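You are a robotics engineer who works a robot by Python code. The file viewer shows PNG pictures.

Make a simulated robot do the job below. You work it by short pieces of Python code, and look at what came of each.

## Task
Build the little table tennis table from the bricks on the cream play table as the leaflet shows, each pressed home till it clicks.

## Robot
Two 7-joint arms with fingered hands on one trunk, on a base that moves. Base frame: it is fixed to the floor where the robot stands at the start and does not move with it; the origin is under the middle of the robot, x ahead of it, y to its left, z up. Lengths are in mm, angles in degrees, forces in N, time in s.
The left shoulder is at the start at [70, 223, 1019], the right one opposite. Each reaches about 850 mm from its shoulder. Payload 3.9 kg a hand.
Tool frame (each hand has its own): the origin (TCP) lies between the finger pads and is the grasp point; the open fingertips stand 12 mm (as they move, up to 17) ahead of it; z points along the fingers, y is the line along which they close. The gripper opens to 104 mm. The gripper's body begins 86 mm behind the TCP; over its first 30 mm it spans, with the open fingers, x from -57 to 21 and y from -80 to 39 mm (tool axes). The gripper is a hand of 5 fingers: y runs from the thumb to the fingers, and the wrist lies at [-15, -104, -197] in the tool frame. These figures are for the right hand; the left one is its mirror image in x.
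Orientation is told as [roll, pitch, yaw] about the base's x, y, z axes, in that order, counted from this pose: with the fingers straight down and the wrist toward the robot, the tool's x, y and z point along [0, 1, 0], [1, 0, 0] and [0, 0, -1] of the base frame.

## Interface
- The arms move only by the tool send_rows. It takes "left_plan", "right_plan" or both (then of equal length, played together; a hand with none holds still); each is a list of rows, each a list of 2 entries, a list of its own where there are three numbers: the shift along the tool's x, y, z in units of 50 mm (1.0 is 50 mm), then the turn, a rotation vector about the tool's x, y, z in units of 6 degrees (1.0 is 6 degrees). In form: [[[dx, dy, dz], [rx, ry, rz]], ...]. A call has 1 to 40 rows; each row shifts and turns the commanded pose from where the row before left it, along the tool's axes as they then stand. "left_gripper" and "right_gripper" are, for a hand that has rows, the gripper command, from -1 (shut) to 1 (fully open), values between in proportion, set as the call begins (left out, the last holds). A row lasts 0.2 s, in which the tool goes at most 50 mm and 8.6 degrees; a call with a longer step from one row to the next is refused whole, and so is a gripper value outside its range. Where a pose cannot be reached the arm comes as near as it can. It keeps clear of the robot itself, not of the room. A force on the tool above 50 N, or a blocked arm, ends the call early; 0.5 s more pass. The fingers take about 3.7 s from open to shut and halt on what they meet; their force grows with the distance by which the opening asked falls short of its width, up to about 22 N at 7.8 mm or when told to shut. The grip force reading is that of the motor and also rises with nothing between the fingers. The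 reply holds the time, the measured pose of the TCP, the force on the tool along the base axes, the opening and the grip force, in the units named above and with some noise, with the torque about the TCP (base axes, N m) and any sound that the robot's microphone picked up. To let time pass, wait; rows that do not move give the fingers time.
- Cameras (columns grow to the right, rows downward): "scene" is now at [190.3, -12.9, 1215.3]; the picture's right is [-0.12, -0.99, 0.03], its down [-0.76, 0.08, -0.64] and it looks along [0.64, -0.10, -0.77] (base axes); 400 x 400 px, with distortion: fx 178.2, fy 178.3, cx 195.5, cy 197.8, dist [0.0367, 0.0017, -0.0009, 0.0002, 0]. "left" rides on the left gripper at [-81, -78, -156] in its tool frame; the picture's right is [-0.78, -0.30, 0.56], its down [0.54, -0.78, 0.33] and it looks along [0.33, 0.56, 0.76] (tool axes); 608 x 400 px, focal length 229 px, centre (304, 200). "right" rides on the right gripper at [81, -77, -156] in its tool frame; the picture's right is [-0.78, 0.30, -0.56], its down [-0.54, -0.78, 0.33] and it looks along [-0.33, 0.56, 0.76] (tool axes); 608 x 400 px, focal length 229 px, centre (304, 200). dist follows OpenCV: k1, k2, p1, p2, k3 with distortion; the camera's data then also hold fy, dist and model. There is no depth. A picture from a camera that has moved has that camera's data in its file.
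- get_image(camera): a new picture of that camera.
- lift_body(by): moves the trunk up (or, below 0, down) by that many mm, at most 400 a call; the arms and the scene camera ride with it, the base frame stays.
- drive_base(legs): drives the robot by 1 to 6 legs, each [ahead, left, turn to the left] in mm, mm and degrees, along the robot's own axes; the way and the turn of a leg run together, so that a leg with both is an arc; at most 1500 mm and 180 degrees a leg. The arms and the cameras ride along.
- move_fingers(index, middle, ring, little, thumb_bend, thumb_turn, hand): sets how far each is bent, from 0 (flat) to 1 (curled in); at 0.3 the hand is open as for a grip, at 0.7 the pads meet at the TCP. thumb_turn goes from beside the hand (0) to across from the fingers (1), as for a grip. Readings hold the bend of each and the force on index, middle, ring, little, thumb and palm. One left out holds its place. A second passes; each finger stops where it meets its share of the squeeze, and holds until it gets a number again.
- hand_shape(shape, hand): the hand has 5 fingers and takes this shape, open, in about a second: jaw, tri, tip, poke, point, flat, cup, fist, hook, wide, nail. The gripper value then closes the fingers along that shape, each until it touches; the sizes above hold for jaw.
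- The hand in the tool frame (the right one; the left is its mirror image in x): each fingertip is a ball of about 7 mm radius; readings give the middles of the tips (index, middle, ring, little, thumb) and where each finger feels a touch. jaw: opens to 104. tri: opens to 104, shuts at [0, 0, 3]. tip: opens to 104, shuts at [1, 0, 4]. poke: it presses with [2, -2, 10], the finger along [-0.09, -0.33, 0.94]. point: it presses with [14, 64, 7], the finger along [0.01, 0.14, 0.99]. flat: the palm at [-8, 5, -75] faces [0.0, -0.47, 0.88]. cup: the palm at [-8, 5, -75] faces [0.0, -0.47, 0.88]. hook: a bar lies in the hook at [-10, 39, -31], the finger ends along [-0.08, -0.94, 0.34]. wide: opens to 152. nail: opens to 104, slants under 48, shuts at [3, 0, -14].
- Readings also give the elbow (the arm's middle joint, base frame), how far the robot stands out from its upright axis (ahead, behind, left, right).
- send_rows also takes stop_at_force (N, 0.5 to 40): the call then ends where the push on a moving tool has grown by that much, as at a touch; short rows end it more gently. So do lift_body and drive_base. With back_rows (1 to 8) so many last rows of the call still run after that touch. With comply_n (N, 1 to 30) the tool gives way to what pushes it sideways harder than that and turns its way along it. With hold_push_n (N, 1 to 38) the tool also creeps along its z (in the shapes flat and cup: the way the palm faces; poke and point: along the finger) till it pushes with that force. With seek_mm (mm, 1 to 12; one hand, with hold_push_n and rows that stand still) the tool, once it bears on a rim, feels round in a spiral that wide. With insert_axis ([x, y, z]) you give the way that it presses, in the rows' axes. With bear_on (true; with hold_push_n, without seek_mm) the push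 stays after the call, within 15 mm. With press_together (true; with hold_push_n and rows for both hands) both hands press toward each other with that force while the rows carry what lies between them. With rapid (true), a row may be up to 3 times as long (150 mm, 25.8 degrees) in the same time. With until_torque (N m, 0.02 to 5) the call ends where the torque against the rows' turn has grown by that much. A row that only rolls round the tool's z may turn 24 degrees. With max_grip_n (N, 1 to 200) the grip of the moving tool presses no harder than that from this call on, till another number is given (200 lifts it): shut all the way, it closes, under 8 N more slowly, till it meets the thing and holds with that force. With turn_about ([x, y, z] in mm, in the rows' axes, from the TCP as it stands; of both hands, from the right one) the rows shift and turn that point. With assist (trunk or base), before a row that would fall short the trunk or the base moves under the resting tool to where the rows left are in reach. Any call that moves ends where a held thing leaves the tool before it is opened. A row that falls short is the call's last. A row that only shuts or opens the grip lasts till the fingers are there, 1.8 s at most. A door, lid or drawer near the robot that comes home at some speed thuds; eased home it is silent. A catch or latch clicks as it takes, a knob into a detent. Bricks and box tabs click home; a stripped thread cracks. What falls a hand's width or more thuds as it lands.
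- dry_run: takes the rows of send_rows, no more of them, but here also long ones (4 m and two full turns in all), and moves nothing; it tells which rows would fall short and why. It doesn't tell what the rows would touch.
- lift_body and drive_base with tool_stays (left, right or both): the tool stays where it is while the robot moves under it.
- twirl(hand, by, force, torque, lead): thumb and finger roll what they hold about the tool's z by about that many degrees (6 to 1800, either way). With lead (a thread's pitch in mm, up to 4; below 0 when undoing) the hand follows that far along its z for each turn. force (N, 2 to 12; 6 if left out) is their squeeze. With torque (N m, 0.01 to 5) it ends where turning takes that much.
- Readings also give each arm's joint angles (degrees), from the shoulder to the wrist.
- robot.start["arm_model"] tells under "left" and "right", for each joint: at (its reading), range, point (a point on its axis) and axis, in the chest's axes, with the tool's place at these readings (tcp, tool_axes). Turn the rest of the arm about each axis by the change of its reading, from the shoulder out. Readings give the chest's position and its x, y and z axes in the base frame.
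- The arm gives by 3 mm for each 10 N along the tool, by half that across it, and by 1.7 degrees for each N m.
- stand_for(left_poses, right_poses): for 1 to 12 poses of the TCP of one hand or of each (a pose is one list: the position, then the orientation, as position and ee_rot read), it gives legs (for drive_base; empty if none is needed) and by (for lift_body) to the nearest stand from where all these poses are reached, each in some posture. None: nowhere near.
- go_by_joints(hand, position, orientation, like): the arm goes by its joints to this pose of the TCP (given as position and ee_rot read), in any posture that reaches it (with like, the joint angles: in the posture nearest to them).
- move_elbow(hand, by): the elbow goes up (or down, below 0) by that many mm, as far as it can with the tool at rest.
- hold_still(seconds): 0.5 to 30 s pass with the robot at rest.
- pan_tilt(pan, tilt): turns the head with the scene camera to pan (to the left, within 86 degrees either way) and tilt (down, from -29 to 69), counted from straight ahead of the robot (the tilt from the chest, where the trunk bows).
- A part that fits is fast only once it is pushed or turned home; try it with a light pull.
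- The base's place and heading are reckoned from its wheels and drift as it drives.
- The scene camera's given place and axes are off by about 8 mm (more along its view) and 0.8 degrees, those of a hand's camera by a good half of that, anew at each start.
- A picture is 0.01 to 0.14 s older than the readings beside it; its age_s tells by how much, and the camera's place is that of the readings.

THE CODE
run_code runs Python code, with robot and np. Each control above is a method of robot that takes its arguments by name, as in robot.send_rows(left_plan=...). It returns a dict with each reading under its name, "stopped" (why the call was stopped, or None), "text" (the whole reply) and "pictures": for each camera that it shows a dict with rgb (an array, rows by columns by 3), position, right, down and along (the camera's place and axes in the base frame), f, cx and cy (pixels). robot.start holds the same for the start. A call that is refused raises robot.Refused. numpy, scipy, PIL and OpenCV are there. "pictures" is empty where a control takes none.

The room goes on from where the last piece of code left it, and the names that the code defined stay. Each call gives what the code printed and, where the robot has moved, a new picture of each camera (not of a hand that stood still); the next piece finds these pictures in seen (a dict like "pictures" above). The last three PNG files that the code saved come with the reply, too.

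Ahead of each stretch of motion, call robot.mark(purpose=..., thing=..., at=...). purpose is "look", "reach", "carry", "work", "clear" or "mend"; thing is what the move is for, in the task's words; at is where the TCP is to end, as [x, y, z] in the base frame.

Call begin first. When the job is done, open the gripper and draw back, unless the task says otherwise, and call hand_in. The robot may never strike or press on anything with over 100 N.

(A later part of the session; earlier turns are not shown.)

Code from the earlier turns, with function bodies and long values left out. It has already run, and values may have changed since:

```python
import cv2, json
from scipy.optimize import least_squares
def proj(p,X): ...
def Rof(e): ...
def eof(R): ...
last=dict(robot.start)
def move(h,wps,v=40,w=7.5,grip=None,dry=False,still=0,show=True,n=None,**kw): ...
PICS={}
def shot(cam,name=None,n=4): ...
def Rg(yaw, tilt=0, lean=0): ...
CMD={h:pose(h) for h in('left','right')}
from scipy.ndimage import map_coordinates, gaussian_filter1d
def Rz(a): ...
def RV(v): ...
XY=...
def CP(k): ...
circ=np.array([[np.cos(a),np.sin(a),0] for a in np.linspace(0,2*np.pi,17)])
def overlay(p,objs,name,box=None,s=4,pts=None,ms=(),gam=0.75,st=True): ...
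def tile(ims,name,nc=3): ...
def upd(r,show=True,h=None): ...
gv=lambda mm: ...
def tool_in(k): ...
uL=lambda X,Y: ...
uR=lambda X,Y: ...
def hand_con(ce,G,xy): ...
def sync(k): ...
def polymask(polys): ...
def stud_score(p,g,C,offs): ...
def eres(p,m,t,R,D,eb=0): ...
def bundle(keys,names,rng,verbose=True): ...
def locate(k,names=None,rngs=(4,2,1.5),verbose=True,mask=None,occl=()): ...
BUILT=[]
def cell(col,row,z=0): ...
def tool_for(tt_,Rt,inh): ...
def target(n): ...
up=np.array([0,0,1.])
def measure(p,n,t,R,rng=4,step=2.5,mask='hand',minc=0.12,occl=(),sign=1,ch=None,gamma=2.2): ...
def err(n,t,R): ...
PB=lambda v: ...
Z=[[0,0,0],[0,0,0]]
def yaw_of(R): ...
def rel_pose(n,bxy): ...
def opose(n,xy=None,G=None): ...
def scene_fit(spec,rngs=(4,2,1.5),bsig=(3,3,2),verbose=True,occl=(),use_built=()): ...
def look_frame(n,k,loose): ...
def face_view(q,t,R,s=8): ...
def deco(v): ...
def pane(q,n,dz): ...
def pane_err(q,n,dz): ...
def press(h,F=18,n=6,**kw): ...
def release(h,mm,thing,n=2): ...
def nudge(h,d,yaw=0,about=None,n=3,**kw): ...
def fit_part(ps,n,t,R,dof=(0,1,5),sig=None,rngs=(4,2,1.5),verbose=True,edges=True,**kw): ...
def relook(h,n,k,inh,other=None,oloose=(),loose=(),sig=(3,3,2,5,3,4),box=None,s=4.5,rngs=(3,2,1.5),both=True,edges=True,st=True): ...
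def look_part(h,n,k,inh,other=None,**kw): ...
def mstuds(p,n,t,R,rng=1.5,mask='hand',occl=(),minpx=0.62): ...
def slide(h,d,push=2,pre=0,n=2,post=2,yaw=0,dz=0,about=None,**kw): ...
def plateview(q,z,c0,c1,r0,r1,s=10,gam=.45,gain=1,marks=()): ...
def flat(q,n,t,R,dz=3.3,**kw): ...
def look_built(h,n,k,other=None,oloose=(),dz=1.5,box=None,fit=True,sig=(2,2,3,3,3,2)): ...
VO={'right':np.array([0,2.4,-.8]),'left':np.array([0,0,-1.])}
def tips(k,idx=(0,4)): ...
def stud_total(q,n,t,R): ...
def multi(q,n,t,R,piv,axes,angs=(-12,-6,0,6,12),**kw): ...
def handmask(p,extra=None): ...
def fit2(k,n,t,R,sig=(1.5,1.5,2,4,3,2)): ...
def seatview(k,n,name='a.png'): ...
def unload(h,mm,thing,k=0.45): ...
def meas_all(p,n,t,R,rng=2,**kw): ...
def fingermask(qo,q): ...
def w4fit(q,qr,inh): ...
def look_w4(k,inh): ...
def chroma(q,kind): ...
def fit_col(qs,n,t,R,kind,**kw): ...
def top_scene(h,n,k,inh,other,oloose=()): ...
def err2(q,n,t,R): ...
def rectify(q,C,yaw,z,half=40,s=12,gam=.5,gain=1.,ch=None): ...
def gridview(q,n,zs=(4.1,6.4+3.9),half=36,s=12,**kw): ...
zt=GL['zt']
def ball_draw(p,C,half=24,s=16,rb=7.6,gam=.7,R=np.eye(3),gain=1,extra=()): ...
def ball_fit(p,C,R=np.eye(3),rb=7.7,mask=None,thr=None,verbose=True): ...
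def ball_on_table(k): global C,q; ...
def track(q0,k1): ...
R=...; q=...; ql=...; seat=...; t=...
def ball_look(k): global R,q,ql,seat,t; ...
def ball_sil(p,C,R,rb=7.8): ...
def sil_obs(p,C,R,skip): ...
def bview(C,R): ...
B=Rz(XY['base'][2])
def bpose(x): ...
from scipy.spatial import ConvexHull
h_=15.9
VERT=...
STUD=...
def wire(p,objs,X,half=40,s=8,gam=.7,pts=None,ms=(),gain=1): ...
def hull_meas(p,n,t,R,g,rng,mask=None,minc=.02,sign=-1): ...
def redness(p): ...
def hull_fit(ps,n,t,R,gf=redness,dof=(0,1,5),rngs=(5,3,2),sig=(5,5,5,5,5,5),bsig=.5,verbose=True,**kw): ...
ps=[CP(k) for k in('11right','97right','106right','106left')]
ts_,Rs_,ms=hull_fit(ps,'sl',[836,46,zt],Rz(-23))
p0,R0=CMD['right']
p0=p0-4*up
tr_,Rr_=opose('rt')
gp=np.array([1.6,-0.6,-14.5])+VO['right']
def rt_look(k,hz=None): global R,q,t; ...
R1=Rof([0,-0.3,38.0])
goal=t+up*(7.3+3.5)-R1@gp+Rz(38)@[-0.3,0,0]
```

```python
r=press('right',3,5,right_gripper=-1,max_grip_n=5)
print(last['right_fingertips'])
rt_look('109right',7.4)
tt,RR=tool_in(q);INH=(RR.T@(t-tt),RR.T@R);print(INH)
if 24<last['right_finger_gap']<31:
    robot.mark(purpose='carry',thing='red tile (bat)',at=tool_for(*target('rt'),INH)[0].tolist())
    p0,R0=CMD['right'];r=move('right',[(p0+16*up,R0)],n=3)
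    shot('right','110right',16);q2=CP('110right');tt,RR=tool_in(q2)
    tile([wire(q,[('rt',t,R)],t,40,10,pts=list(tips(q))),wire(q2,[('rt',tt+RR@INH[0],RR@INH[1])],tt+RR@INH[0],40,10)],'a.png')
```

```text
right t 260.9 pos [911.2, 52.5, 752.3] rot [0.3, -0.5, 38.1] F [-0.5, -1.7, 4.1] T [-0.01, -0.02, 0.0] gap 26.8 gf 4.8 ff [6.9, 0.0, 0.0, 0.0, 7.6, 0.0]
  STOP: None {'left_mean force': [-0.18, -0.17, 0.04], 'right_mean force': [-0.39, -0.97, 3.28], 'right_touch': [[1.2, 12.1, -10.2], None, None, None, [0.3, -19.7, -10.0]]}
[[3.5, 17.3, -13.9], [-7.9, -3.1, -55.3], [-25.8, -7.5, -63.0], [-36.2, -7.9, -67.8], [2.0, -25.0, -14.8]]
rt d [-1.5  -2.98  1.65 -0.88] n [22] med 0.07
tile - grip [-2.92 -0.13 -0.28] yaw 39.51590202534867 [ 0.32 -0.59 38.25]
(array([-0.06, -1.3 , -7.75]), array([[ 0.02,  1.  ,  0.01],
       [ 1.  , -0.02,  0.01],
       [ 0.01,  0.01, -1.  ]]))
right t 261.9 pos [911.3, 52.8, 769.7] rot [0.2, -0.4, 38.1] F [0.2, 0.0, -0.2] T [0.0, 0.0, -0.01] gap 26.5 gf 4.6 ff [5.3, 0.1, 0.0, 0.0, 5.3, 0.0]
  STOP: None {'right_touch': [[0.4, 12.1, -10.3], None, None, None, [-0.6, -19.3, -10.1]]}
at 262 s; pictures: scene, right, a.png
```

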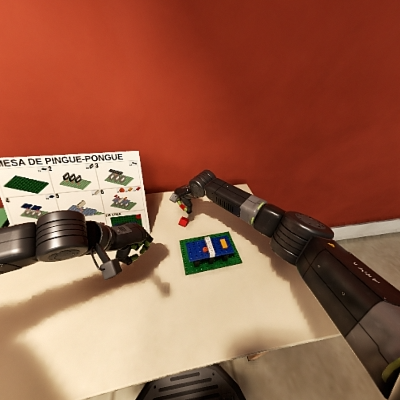

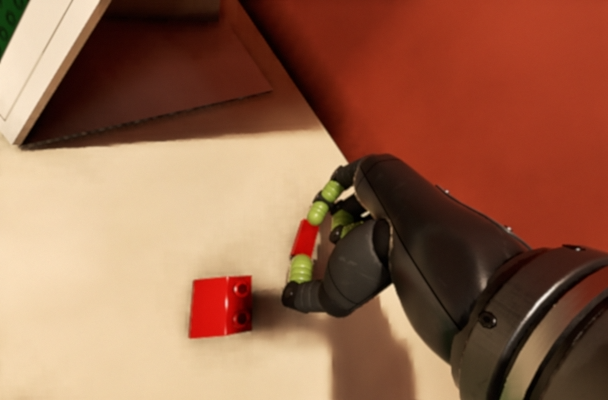

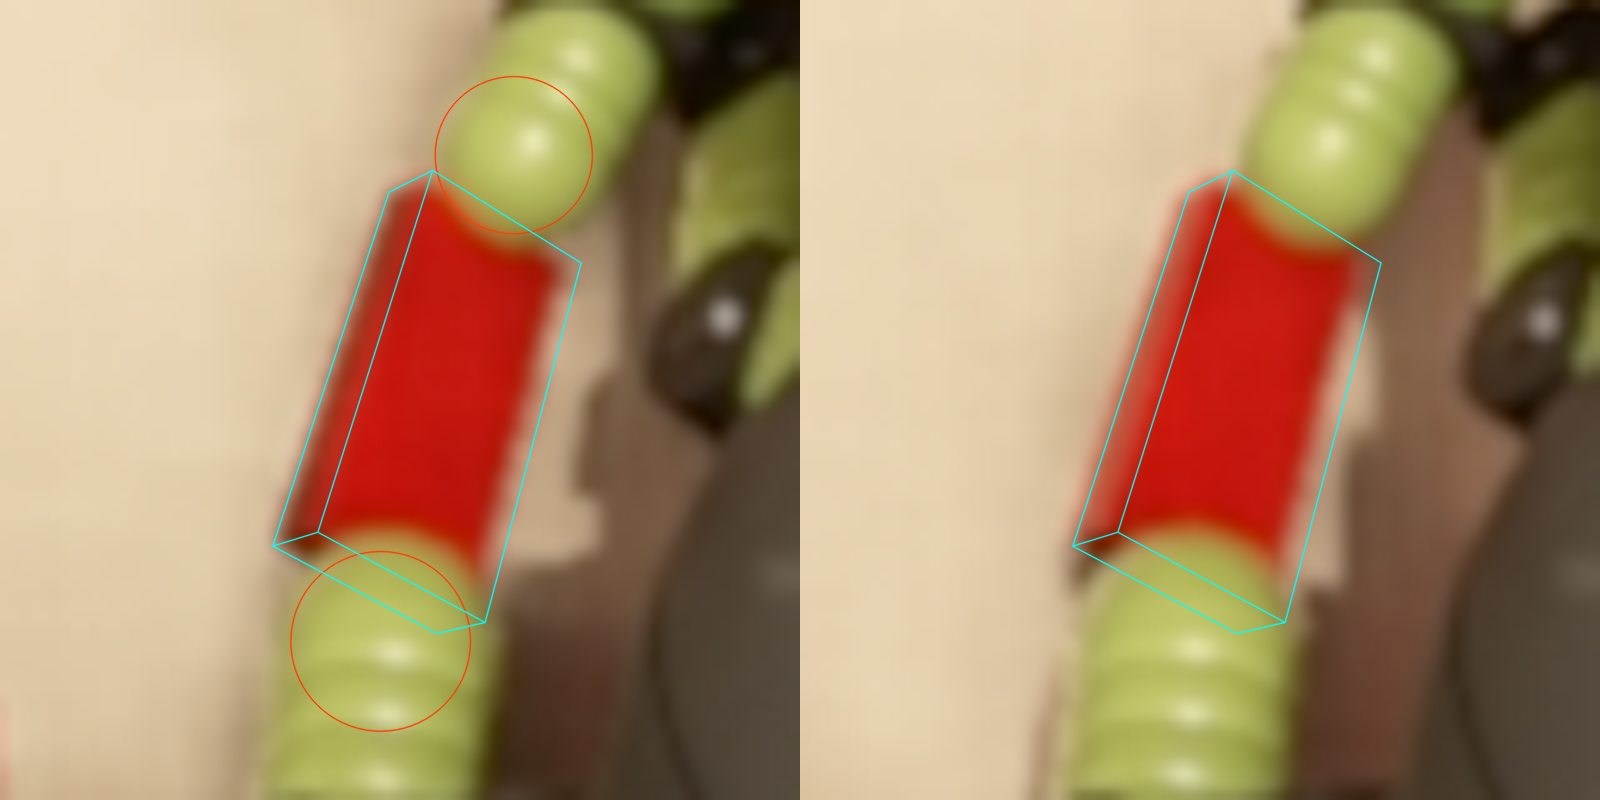

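```python
INH=(INH[0]+[0.5,0,0.2],INH[1])
tb,Rtb=tool_for(*target('rt'),INH);print(tb,eof(Rtb))
wps=[(np.array([885,35,805.]),Rg(35)),(np.array([765,-10,838.]),Rg(23)),(tb+up*15,Rtb)]
r=move('right',wps,dry=True,v=34)
def tipmask(q):
    m=np.zeros((400,608),np.uint8)
    for (c,_),rad in zip(tips(q),(10,12)):cv2.circle(m,tuple(np.int32(np.round(proj(q,c)[0]))),rad,1,-1)
    return m
def rb(p):
    im=(p['rgb']/255)**2.2;return (im[...,0]-im[...,1])*3
def rt_seat(k,inh=True,zs=(4.1,10.3)):
    global q,ql,t,R,seat
    qs=top_scene('right','rt',k,INH if inh else None,'left');q,ql=qs
    tt,RR=tool_in(q);seat=target('rt')[0]+PB(q['ref'])
    t,R=(tt+RR@INH[0],RR@INH[1]) if inh else (seat+(zs[1]-7)*up,target('rt')[1])
    err2(q,'rt',t,R);q['mask']=tipmask(q)
    t,R,ms=hull_fit([q],'rt',t,R,gf=rb,rngs=(3,2),bsig=.2);err2(q,'rt',t,R)
    tile([wire(q,[('rt',t,R)],t,40,10,ms=ms),wire(ql,[('rt',t,R)],t,40,10)]+gridview(q,'rt',zs,half=33,gain=1.3,gam=.7),'a.png',2)
if 'every row is in reach' in r['text']:
    r=move('right',wps,v=34);rt_seat('111')
```

```text
[685.32  -4.15 810.14] [ 0.32 -0.59 13.73]
every row is in reach
right fingertips at the last pose, as now bent (base frame): [[700.0, 3.0, 838.0], [683.0, -13.0, 881.0], [685.0, -30.0, 888.0], [686.0, -41.0, 893.0], [659.0, -8.0, 839.0]]
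right t 264.1 pos [683.6, -3.4, 824.2] rot [0.2, -0.5, 13.5] F [0.0, 1.1, -0.2] T [-0.01, -0.02, 0.02] gap 26.5 gf 4.9 ff [5.2, 0.0, 0.0, 0.0, 5.2, 0.0]
  STOP: None {'right_touch': [[0.9, 11.9, -10.2], None, None, None, [-0.5, -18.9, -9.9]]}
base [714.59 -54.61  15.06] moved [ 0.75 -0.57  0.06] {'111right': [-0.57, 0.82, -0.47, 0.06, 0.03, -0.02], '111left': [0.49, -0.75, 0.01, -0.02, -0.01, 0.02]} {'111right:base': 75, '111left:base': 79} med 0.09
blue studs 2 [0. 0. 0.] [0.15 0.07 0.  ]
rt OFF [-2.86  4.78 12.62] rot [ 0.08  0.15 -0.02]
rt d [ 0.17  0.43  0.26 -0.48] n [32] med 0.07
rt OFF [-2.59  5.15 12.62] rot [0.08 0.15 0.24]
at 264 s; pictures: scene, right, a.png
```

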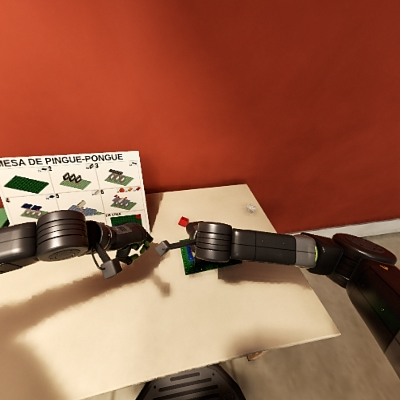

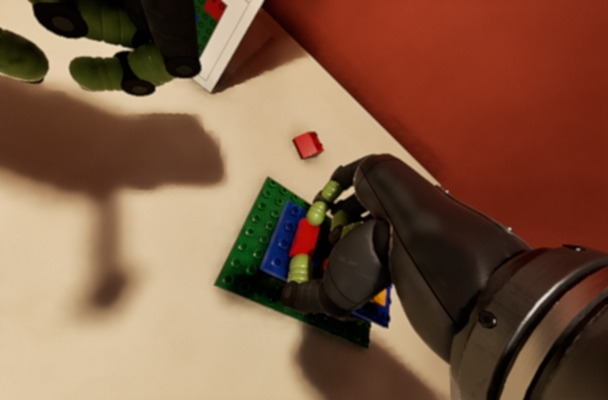

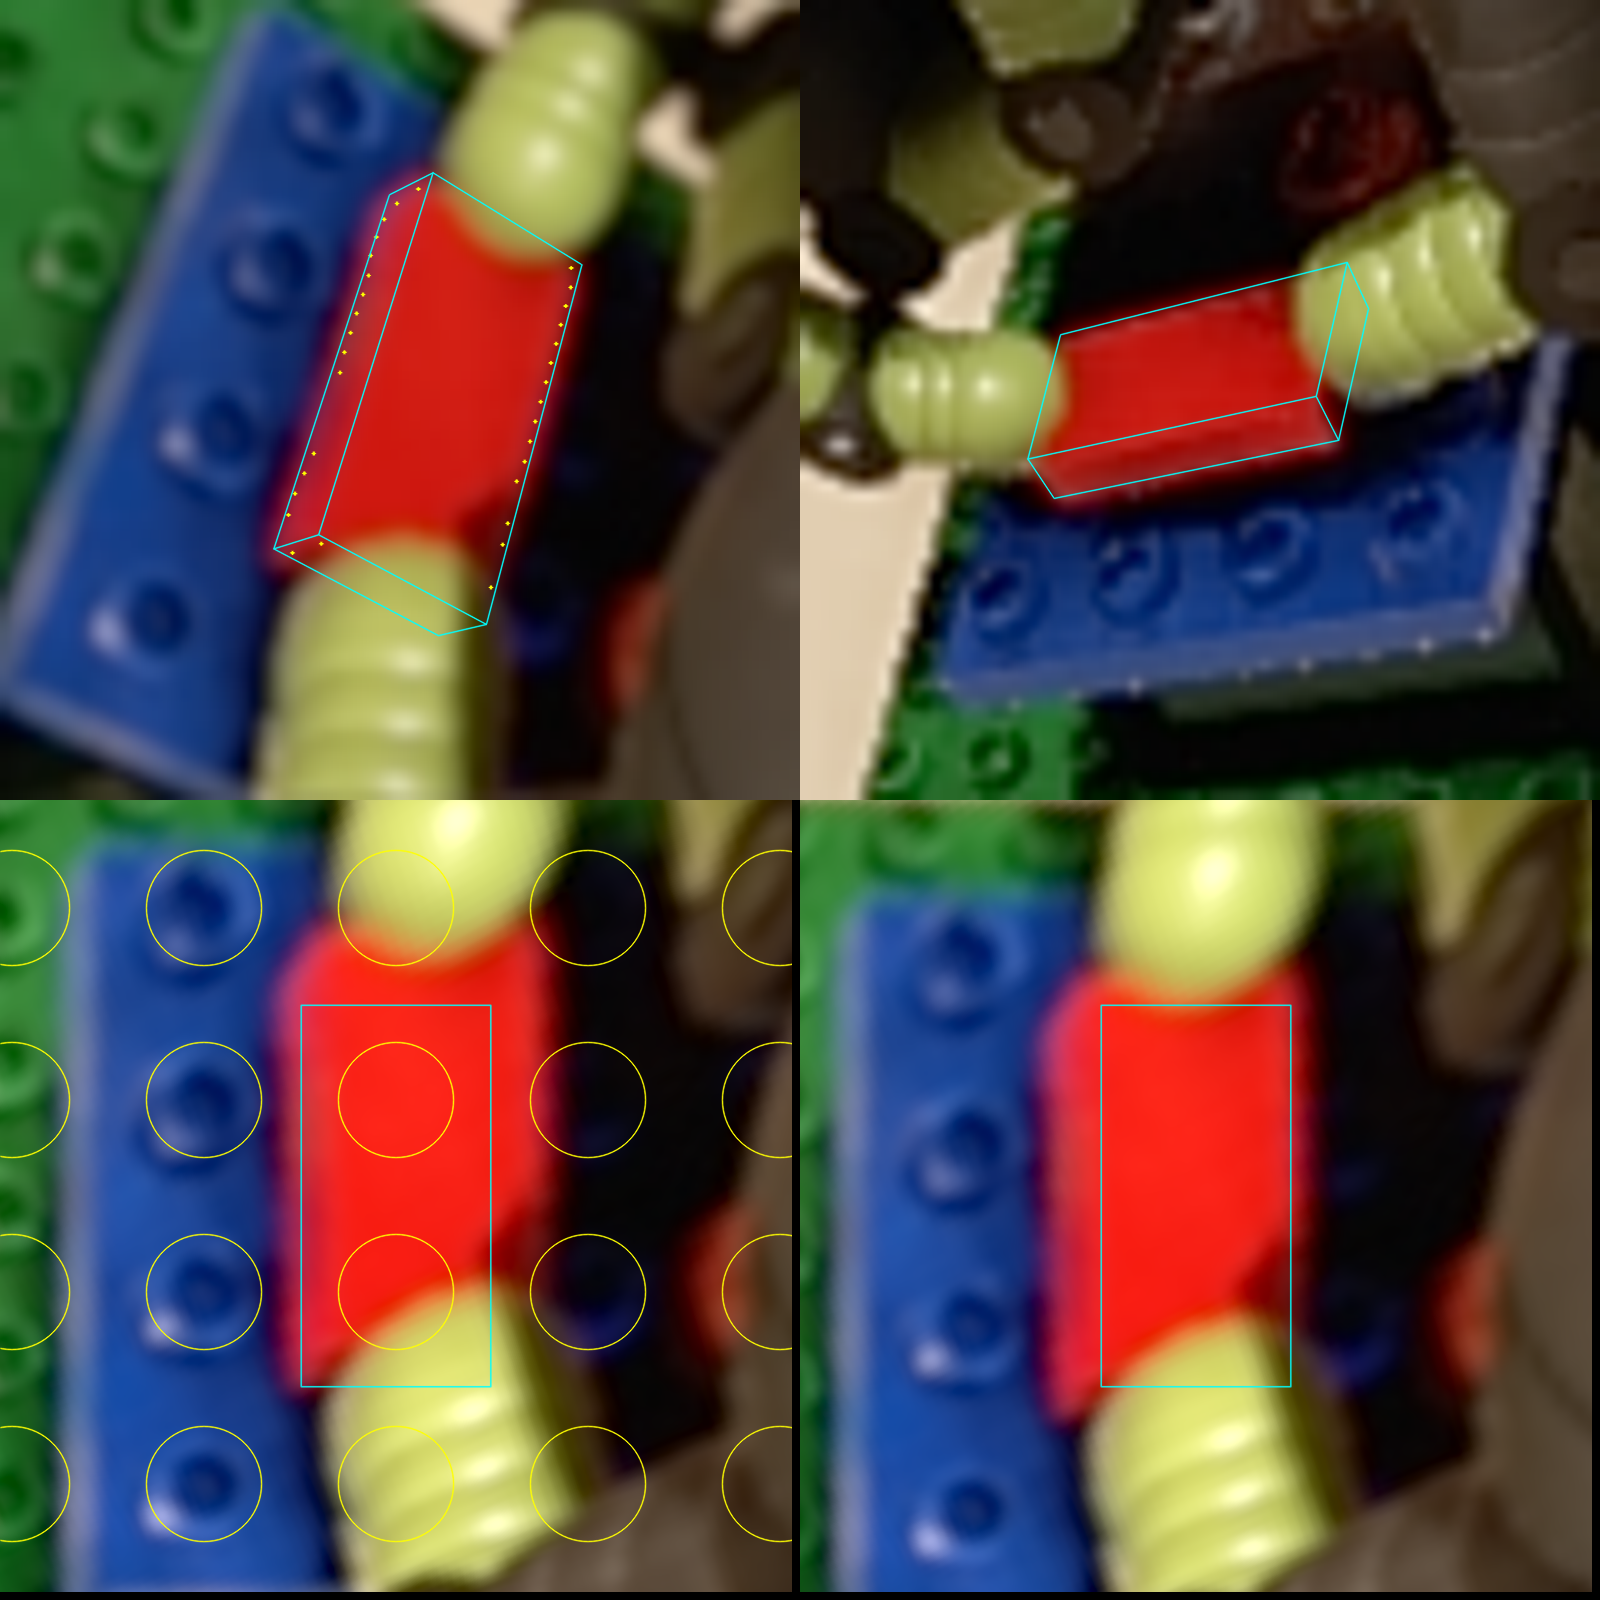

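```python
tt,RR=tool_in(q);INH=(RR.T@(t-tt),RR.T@R);sync(q)
r=slide('right',(2.6,-4.7),yaw=-0.2,dz=-5.5,n=2,post=4,push=2)
rt_seat('112')
```

```text
sync right [-3.33  3.27 -1.78] [0.04 0.17 0.04]
right t 265.5 pos [688.8, -6.5, 815.1] rot [0.2, -0.6, 13.6] F [-1.6, -0.6, 2.7] T [0.03, -0.02, 0.0] gap 26.6 gf 4.6 ff [7.3, 0.1, 0.0, 0.0, 6.2, 0.0]
  STOP: None {'left_mean force': [-0.07, 0.07, 0.02], 'right_mean force': [-0.01, -0.11, 0.7], 'right_touch': [[0.8, 13.7, -9.2], None, None, None, [0.1, -19.7, -10.3]]}
base [714.05 -54.44  15.02] moved [-0.54  0.17 -0.03] {'112right': [0.18, 0.89, 0.08, 0.05, -0.02, -0.02], '112left': [-0.12, -0.91, -0.0, -0.05, 0.01, 0.0]} {'112right:base': 75, '112left:base': 80} med 0.08
blue studs 4 [-0.06  0.22  0.  ] [0.13 0.07 0.  ]
rt OFF [0.45 0.31 3.51] rot [0.03 0.03 0.26]
rt d [ 1.34 -0.93  0.04 -1.47] n [35] med 0.12
rt OFF [ 1.51 -0.94  3.51] rot [0.03 0.03 0.3 ]
at 266 s; pictures: scene, right, a.png
```

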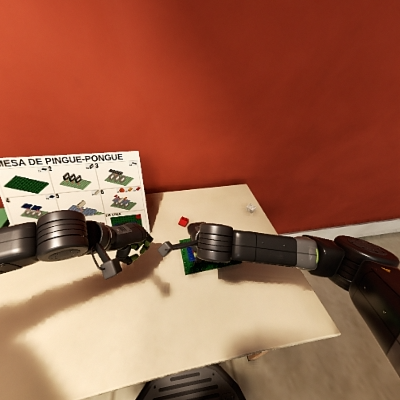

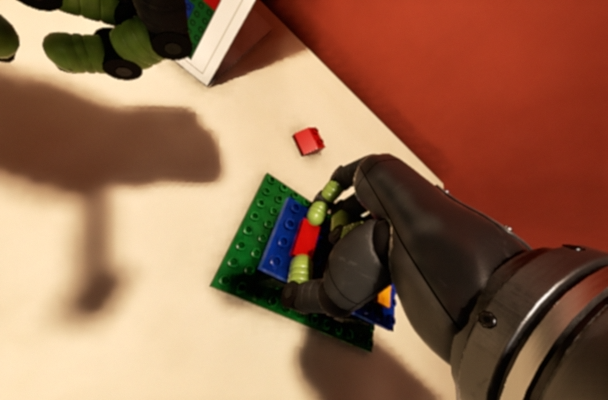

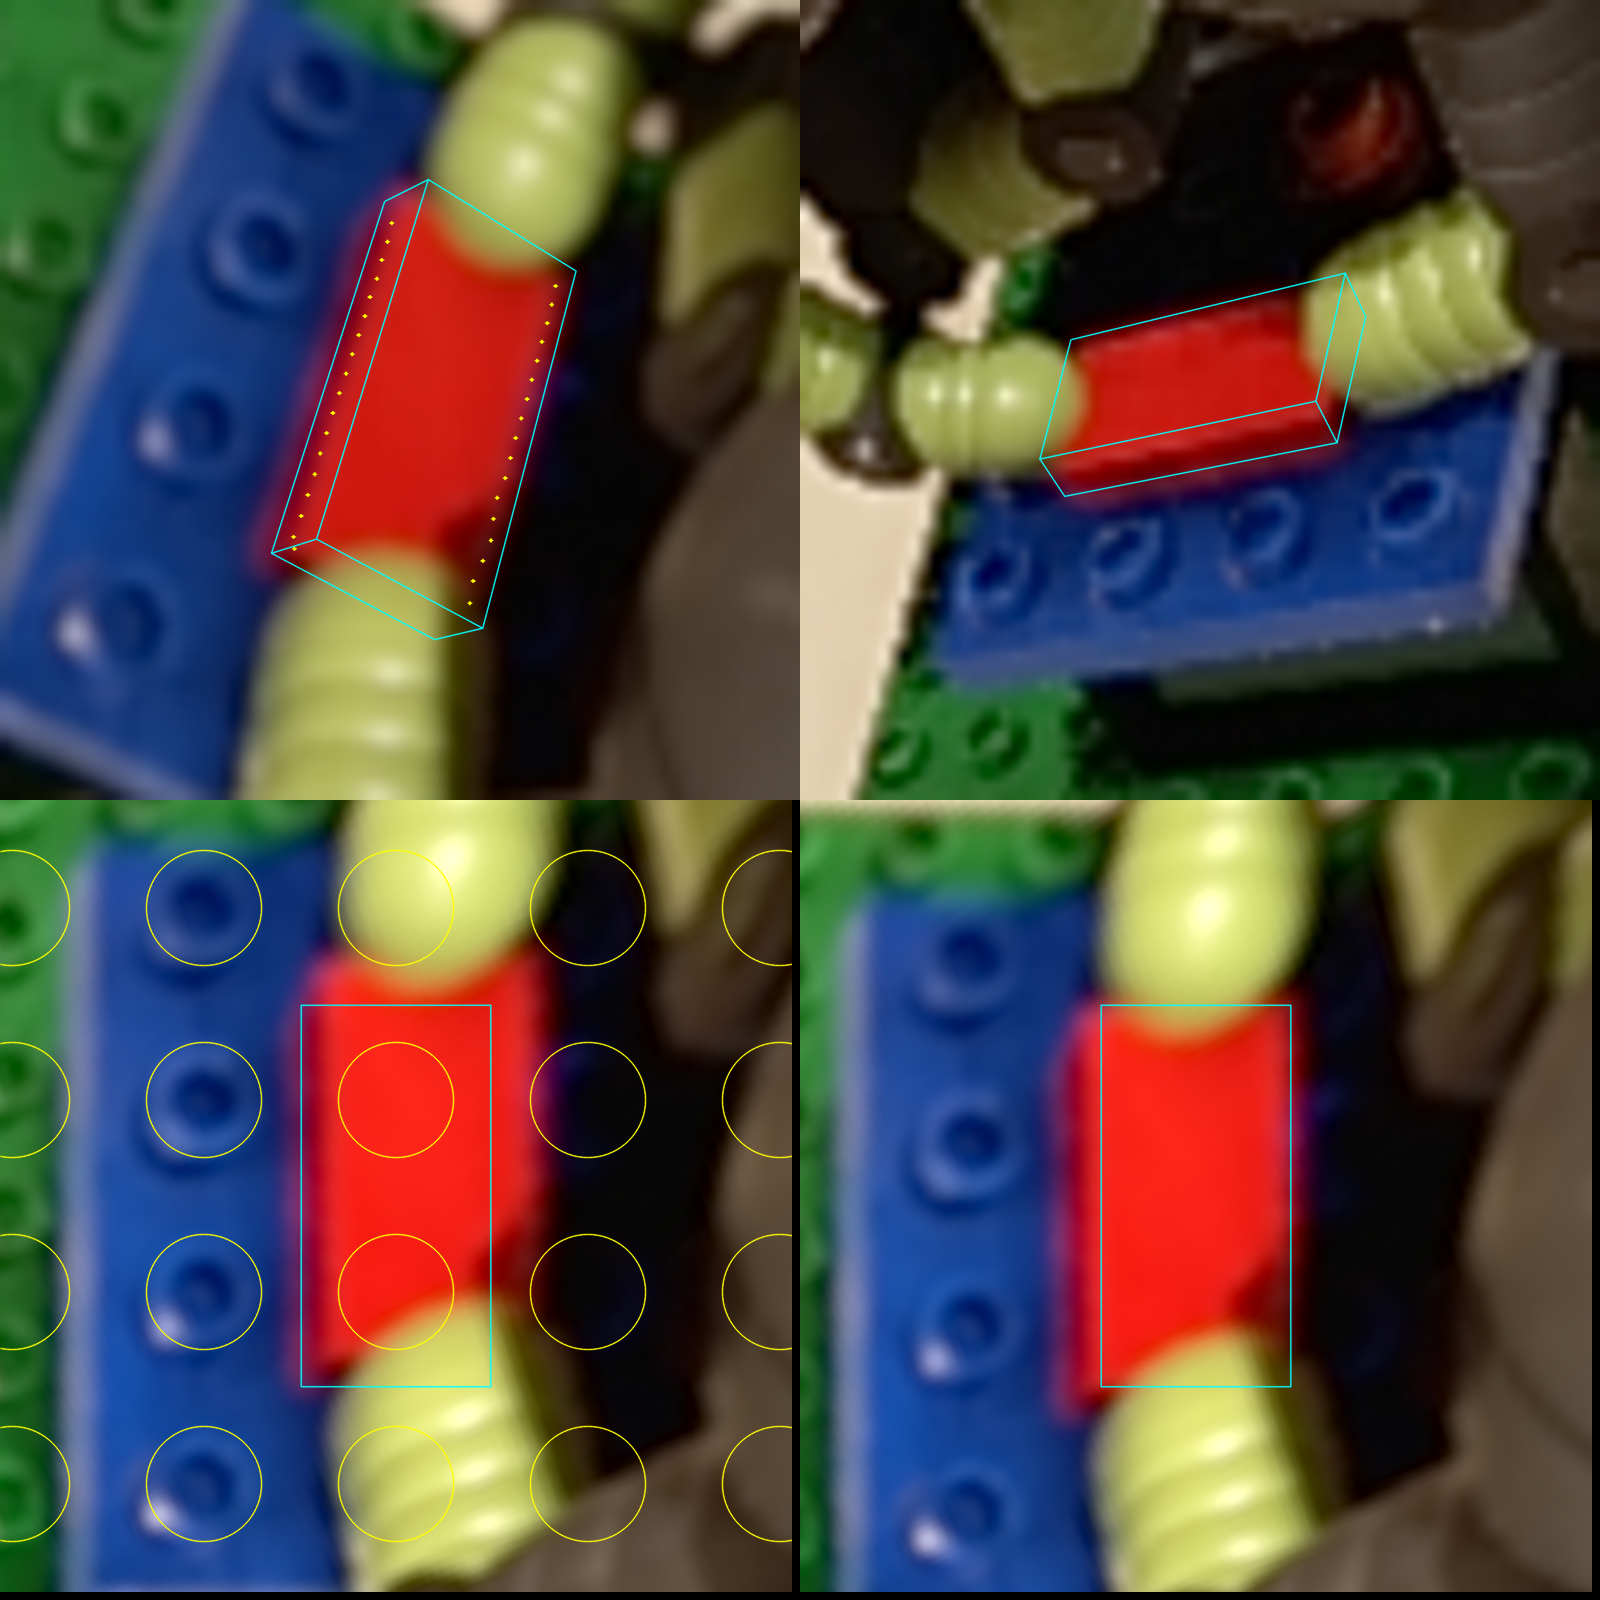

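```python
sync(q)
robot.mark(purpose='clear',thing='red tile (bat)',at=(CMD['right'][0]+11*up).tolist())
upd(robot.send_rows(right_plan=[[(CMD['right'][1].T@up*.5/50).tolist(),[0,0,0]],Z,Z],right_gripper=gv(39)),h='right')
p0,R0=CMD['right'];gp=np.array([3.4,-0.8,-14.3])+VO['right']
p1=seat+PB([0,0,7.2+13.5])-R0@gp;print(B.T@(p1-p0))
robot.mark(purpose='reach',thing='red tile (bat)',at=p1.tolist())
move('right',[(p1,R0)],n=2)
upd(robot.send_rows(right_plan=[Z],right_gripper=gv(5),max_grip_n=200),h='right')
print(last['right_fingertips'])
rt_seat('113',False)
(a,_),(b,_)=tips(q);print(B.T@(a-seat),B.T@(b-seat))
```

```text
sync right [-3.22  2.13 -0.85] [0.14 0.08 0.16]
right t 267.5 pos [687.5, -6.6, 814.8] rot [0.2, -0.5, 13.6] F [-1.2, -0.1, 1.4] T [0.02, -0.02, 0.03] gap 39.2 gf 0.1 ff [1.4, 0.0, 0.0, 0.0, 0.3, 0.0]
  STOP: None {'left_mean force': [-0.1, 0.04, 0.06], 'right_mean force': [0.16, -0.74, 2.3], 'right_touch': [[4.6, 21.9, -7.7], None, None, None, None]}
[-2.93 -1.28  9.61]
right t 268.3 pos [685.1, -8.5, 825.5] rot [0.2, -0.5, 13.6] F [-0.3, 0.0, 0.3] T [0.02, 0.01, -0.01] gap 40.1 gf 0.0 ff [0.0, 0.0, 0.0, 0.1, 0.0, 0.0]
right t 270.0 pos [685.4, -8.5, 825.5] rot [0.2, -0.5, 13.6] F [-0.2, -0.8, 0.1] T [-0.02, 0.01, -0.03] gap 5.1 gf 0.0 ff [0.0, 0.0, 0.0, 0.1, 0.0, 0.1]
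  STOP: None {'left_mean force': [-0.11, 0.08, -0.05], 'right_mean force': [0.08, -0.07, 0.07]}
[[4.8, 8.3, -15.3], [-9.0, -4.1, -47.1], [-25.7, -7.8, -54.6], [-36.7, -7.8, -60.8], [3.1, -11.4, -15.0]]
base [714.26 -54.38  14.89] moved [ 0.21  0.06 -0.13] {'113right': [-0.28, 0.69, 0.73, 0.04, -0.01, -0.02], '113left': [0.26, -0.69, -0.17, -0.05, -0.02, 0.02]} {'113right:base': 77, '113left:base': 82} med 0.1
blue studs 2 [0. 0. 0.] [0.26 0.09 0.  ]
rt OFF [0.  0.  3.3] rot [0. 0. 0.]
rt d [ 2.29 -1.31  0.2  -0.06] n [21] med 0.08
rt OFF [ 1.87 -1.86  3.3 ] rot [0.  0.  0.2]
[ 8.62  0.72 20.82] [-11.12  -0.49  20.33]
at 270 s; pictures: scene, right, a.png
```

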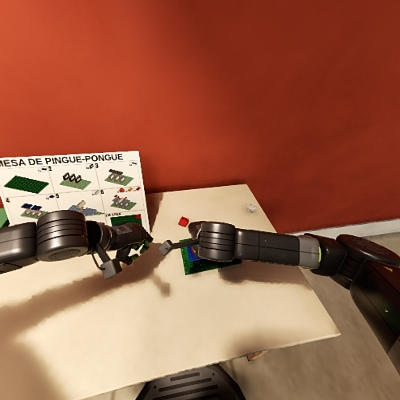

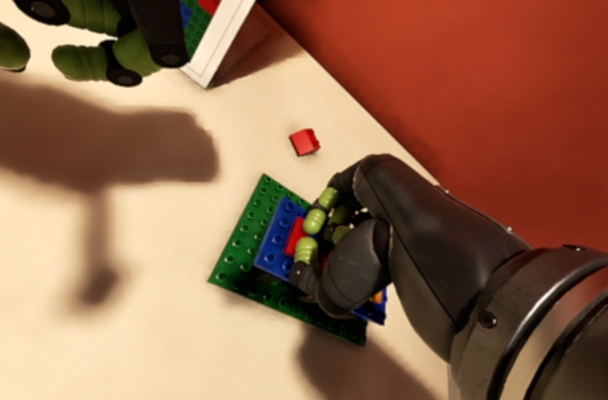

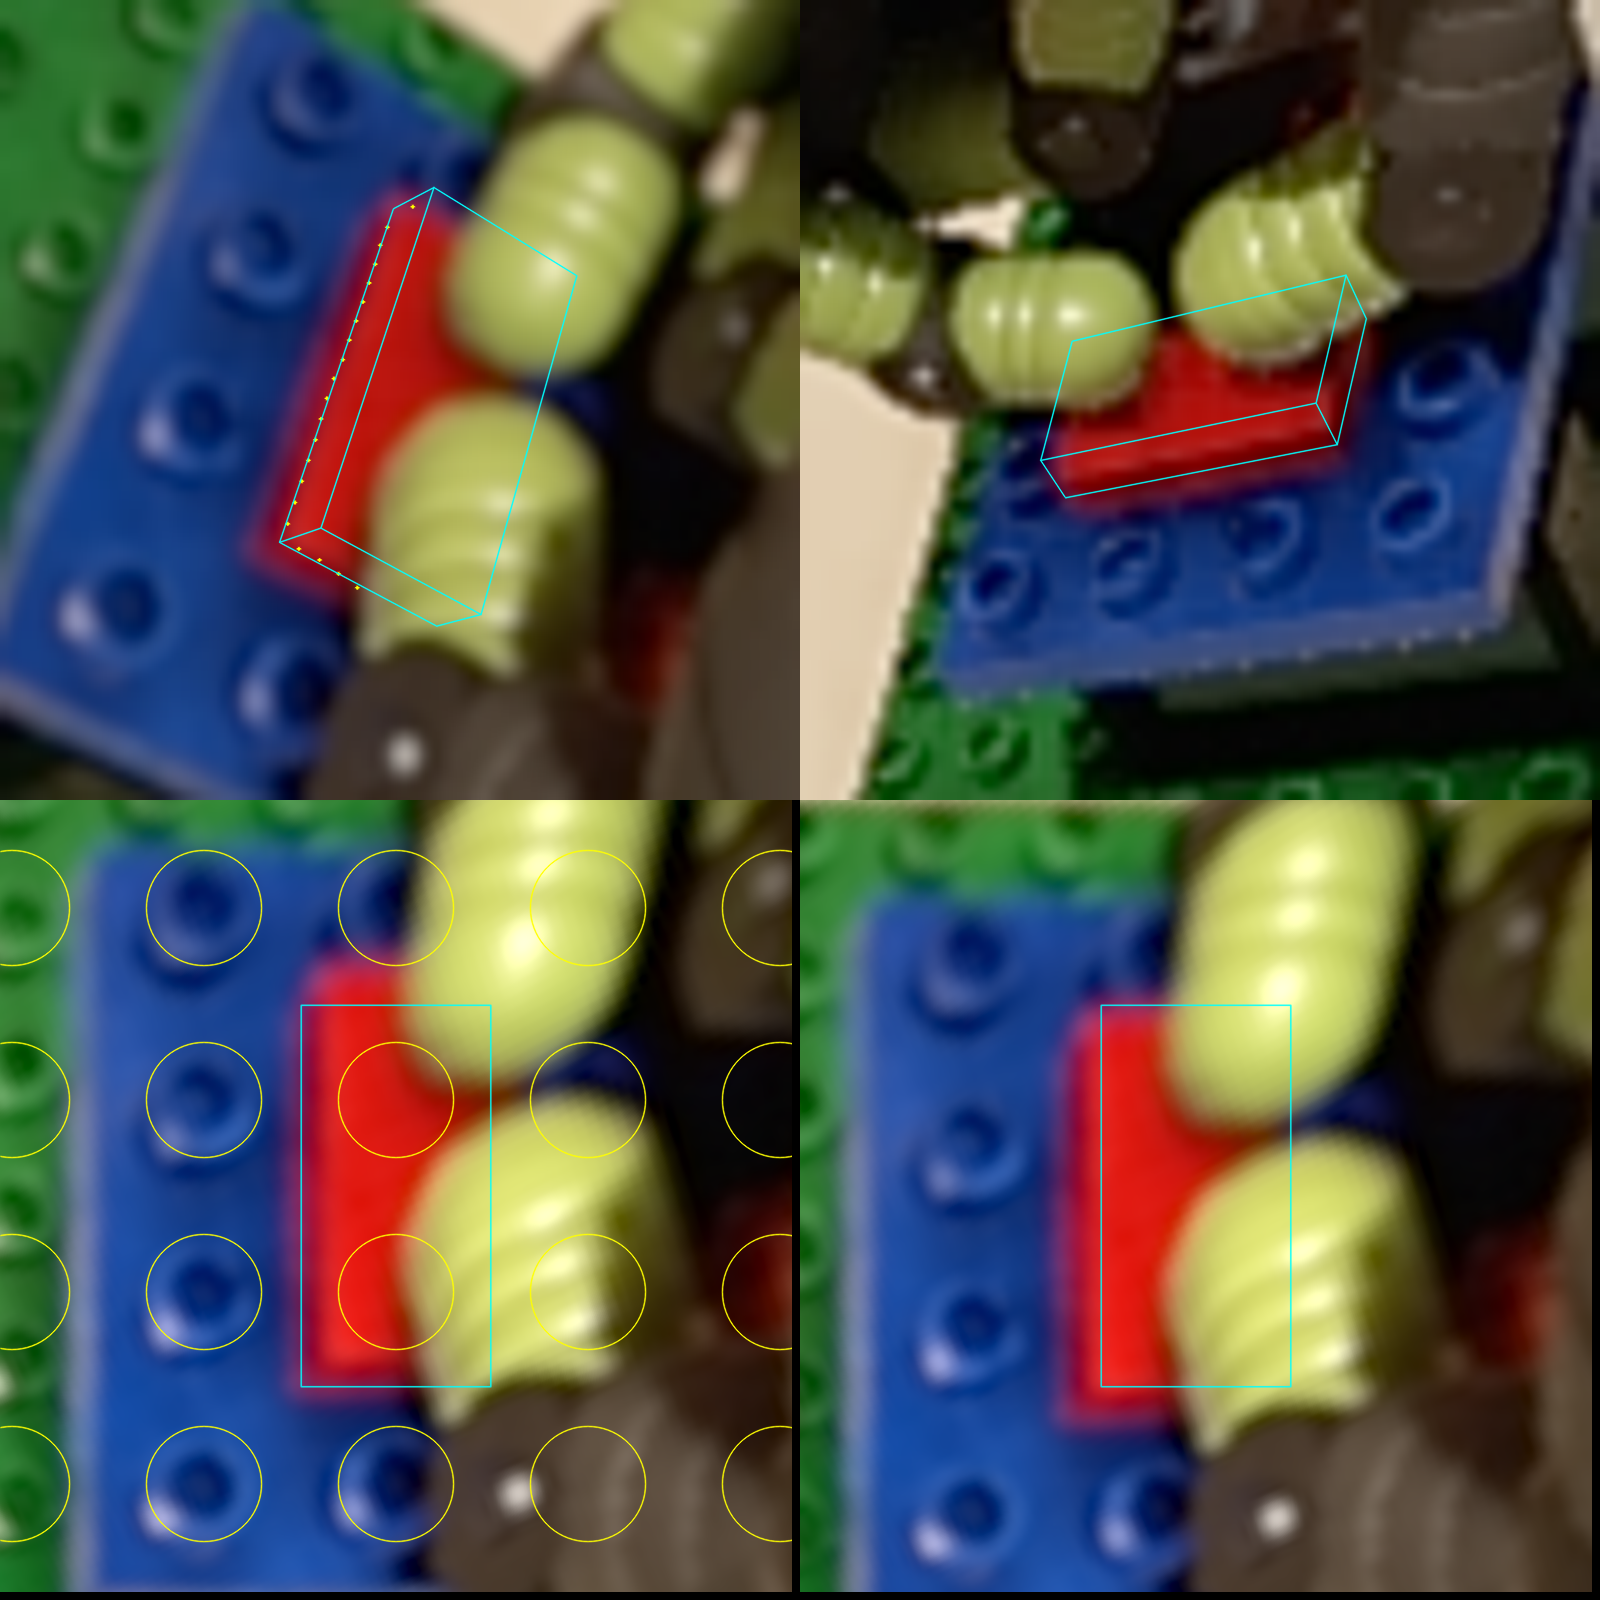

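```python
sync(q)
robot.mark(purpose='work',thing='red tile (bat)',at=(CMD['right'][0]-up*7).tolist())
r=slide('right',(0.3,0),dz=-2,n=1,post=2,push=4)
r=press('right',14,6)
rt_seat('114',False,zs=(4.1,7.0))
(a,_),(b,_)=tips(q);print(B.T@(a-seat),B.T@(b-seat))
```

```text
sync right [ 0.05 -0.63 -0.97] [ 0.03  0.04 -0.07]
right t 270.9 pos [684.8, -8.3, 819.6] rot [0.4, -0.7, 13.7] F [-1.5, -1.0, 4.0] T [0.02, 0.0, 0.0] gap 5.6 gf 0.0 ff [1.4, 0.0, 0.0, 0.0, 2.5, 0.0]
  STOP: None {'left_mean force': [0.02, -0.27, 0.13], 'right_mean force': [-0.26, -0.37, 2.2], 'right_touch': [[6.1, 12.7, -7.1], None, None, None, [1.1, -8.9, -6.6]]}
right t 272.5 pos [685.1, -6.9, 815.8] rot [0.8, -1.3, 13.7] F [-0.9, -3.0, 14.6] T [0.12, -0.08, -0.02] gap 6.5 gf 0.0 ff [9.7, 0.0, 0.1, 0.1, 5.9, 0.0]
  STOP: None {'left_mean force': [0.06, -0.03, 0.21], 'right_mean force': [-0.64, -1.36, 10.43], 'right_touch': [[5.4, 12.4, -6.7], None, None, None, [0.8, -8.6, -7.6]], 'heard': 'click'}
base [714.39 -54.73  15.  ] moved [ 0.13 -0.35  0.11] {'114right': [-0.41, 0.33, 0.26, 0.04, 0.01, -0.05], '114left': [0.39, -0.29, -0.27, -0.04, -0.01, 0.06]} {'114right:base': 73, '114left:base': 79} med 0.11
blue studs 2 [0. 0. 0.] [0.05 0.06 0.  ]
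rt OFF [0. 0. 0.] rot [0. 0. 0.]
rt d [ 3.14 -1.66  0.56  0.03] n [20] med 0.14
rt OFF [ 2.6  -2.42  0.  ] rot [0.   0.   0.56]
[ 9.37  1.63 13.33] [-9.2  -0.55 13.93]
at 273 s; pictures: scene, right, a.png
```

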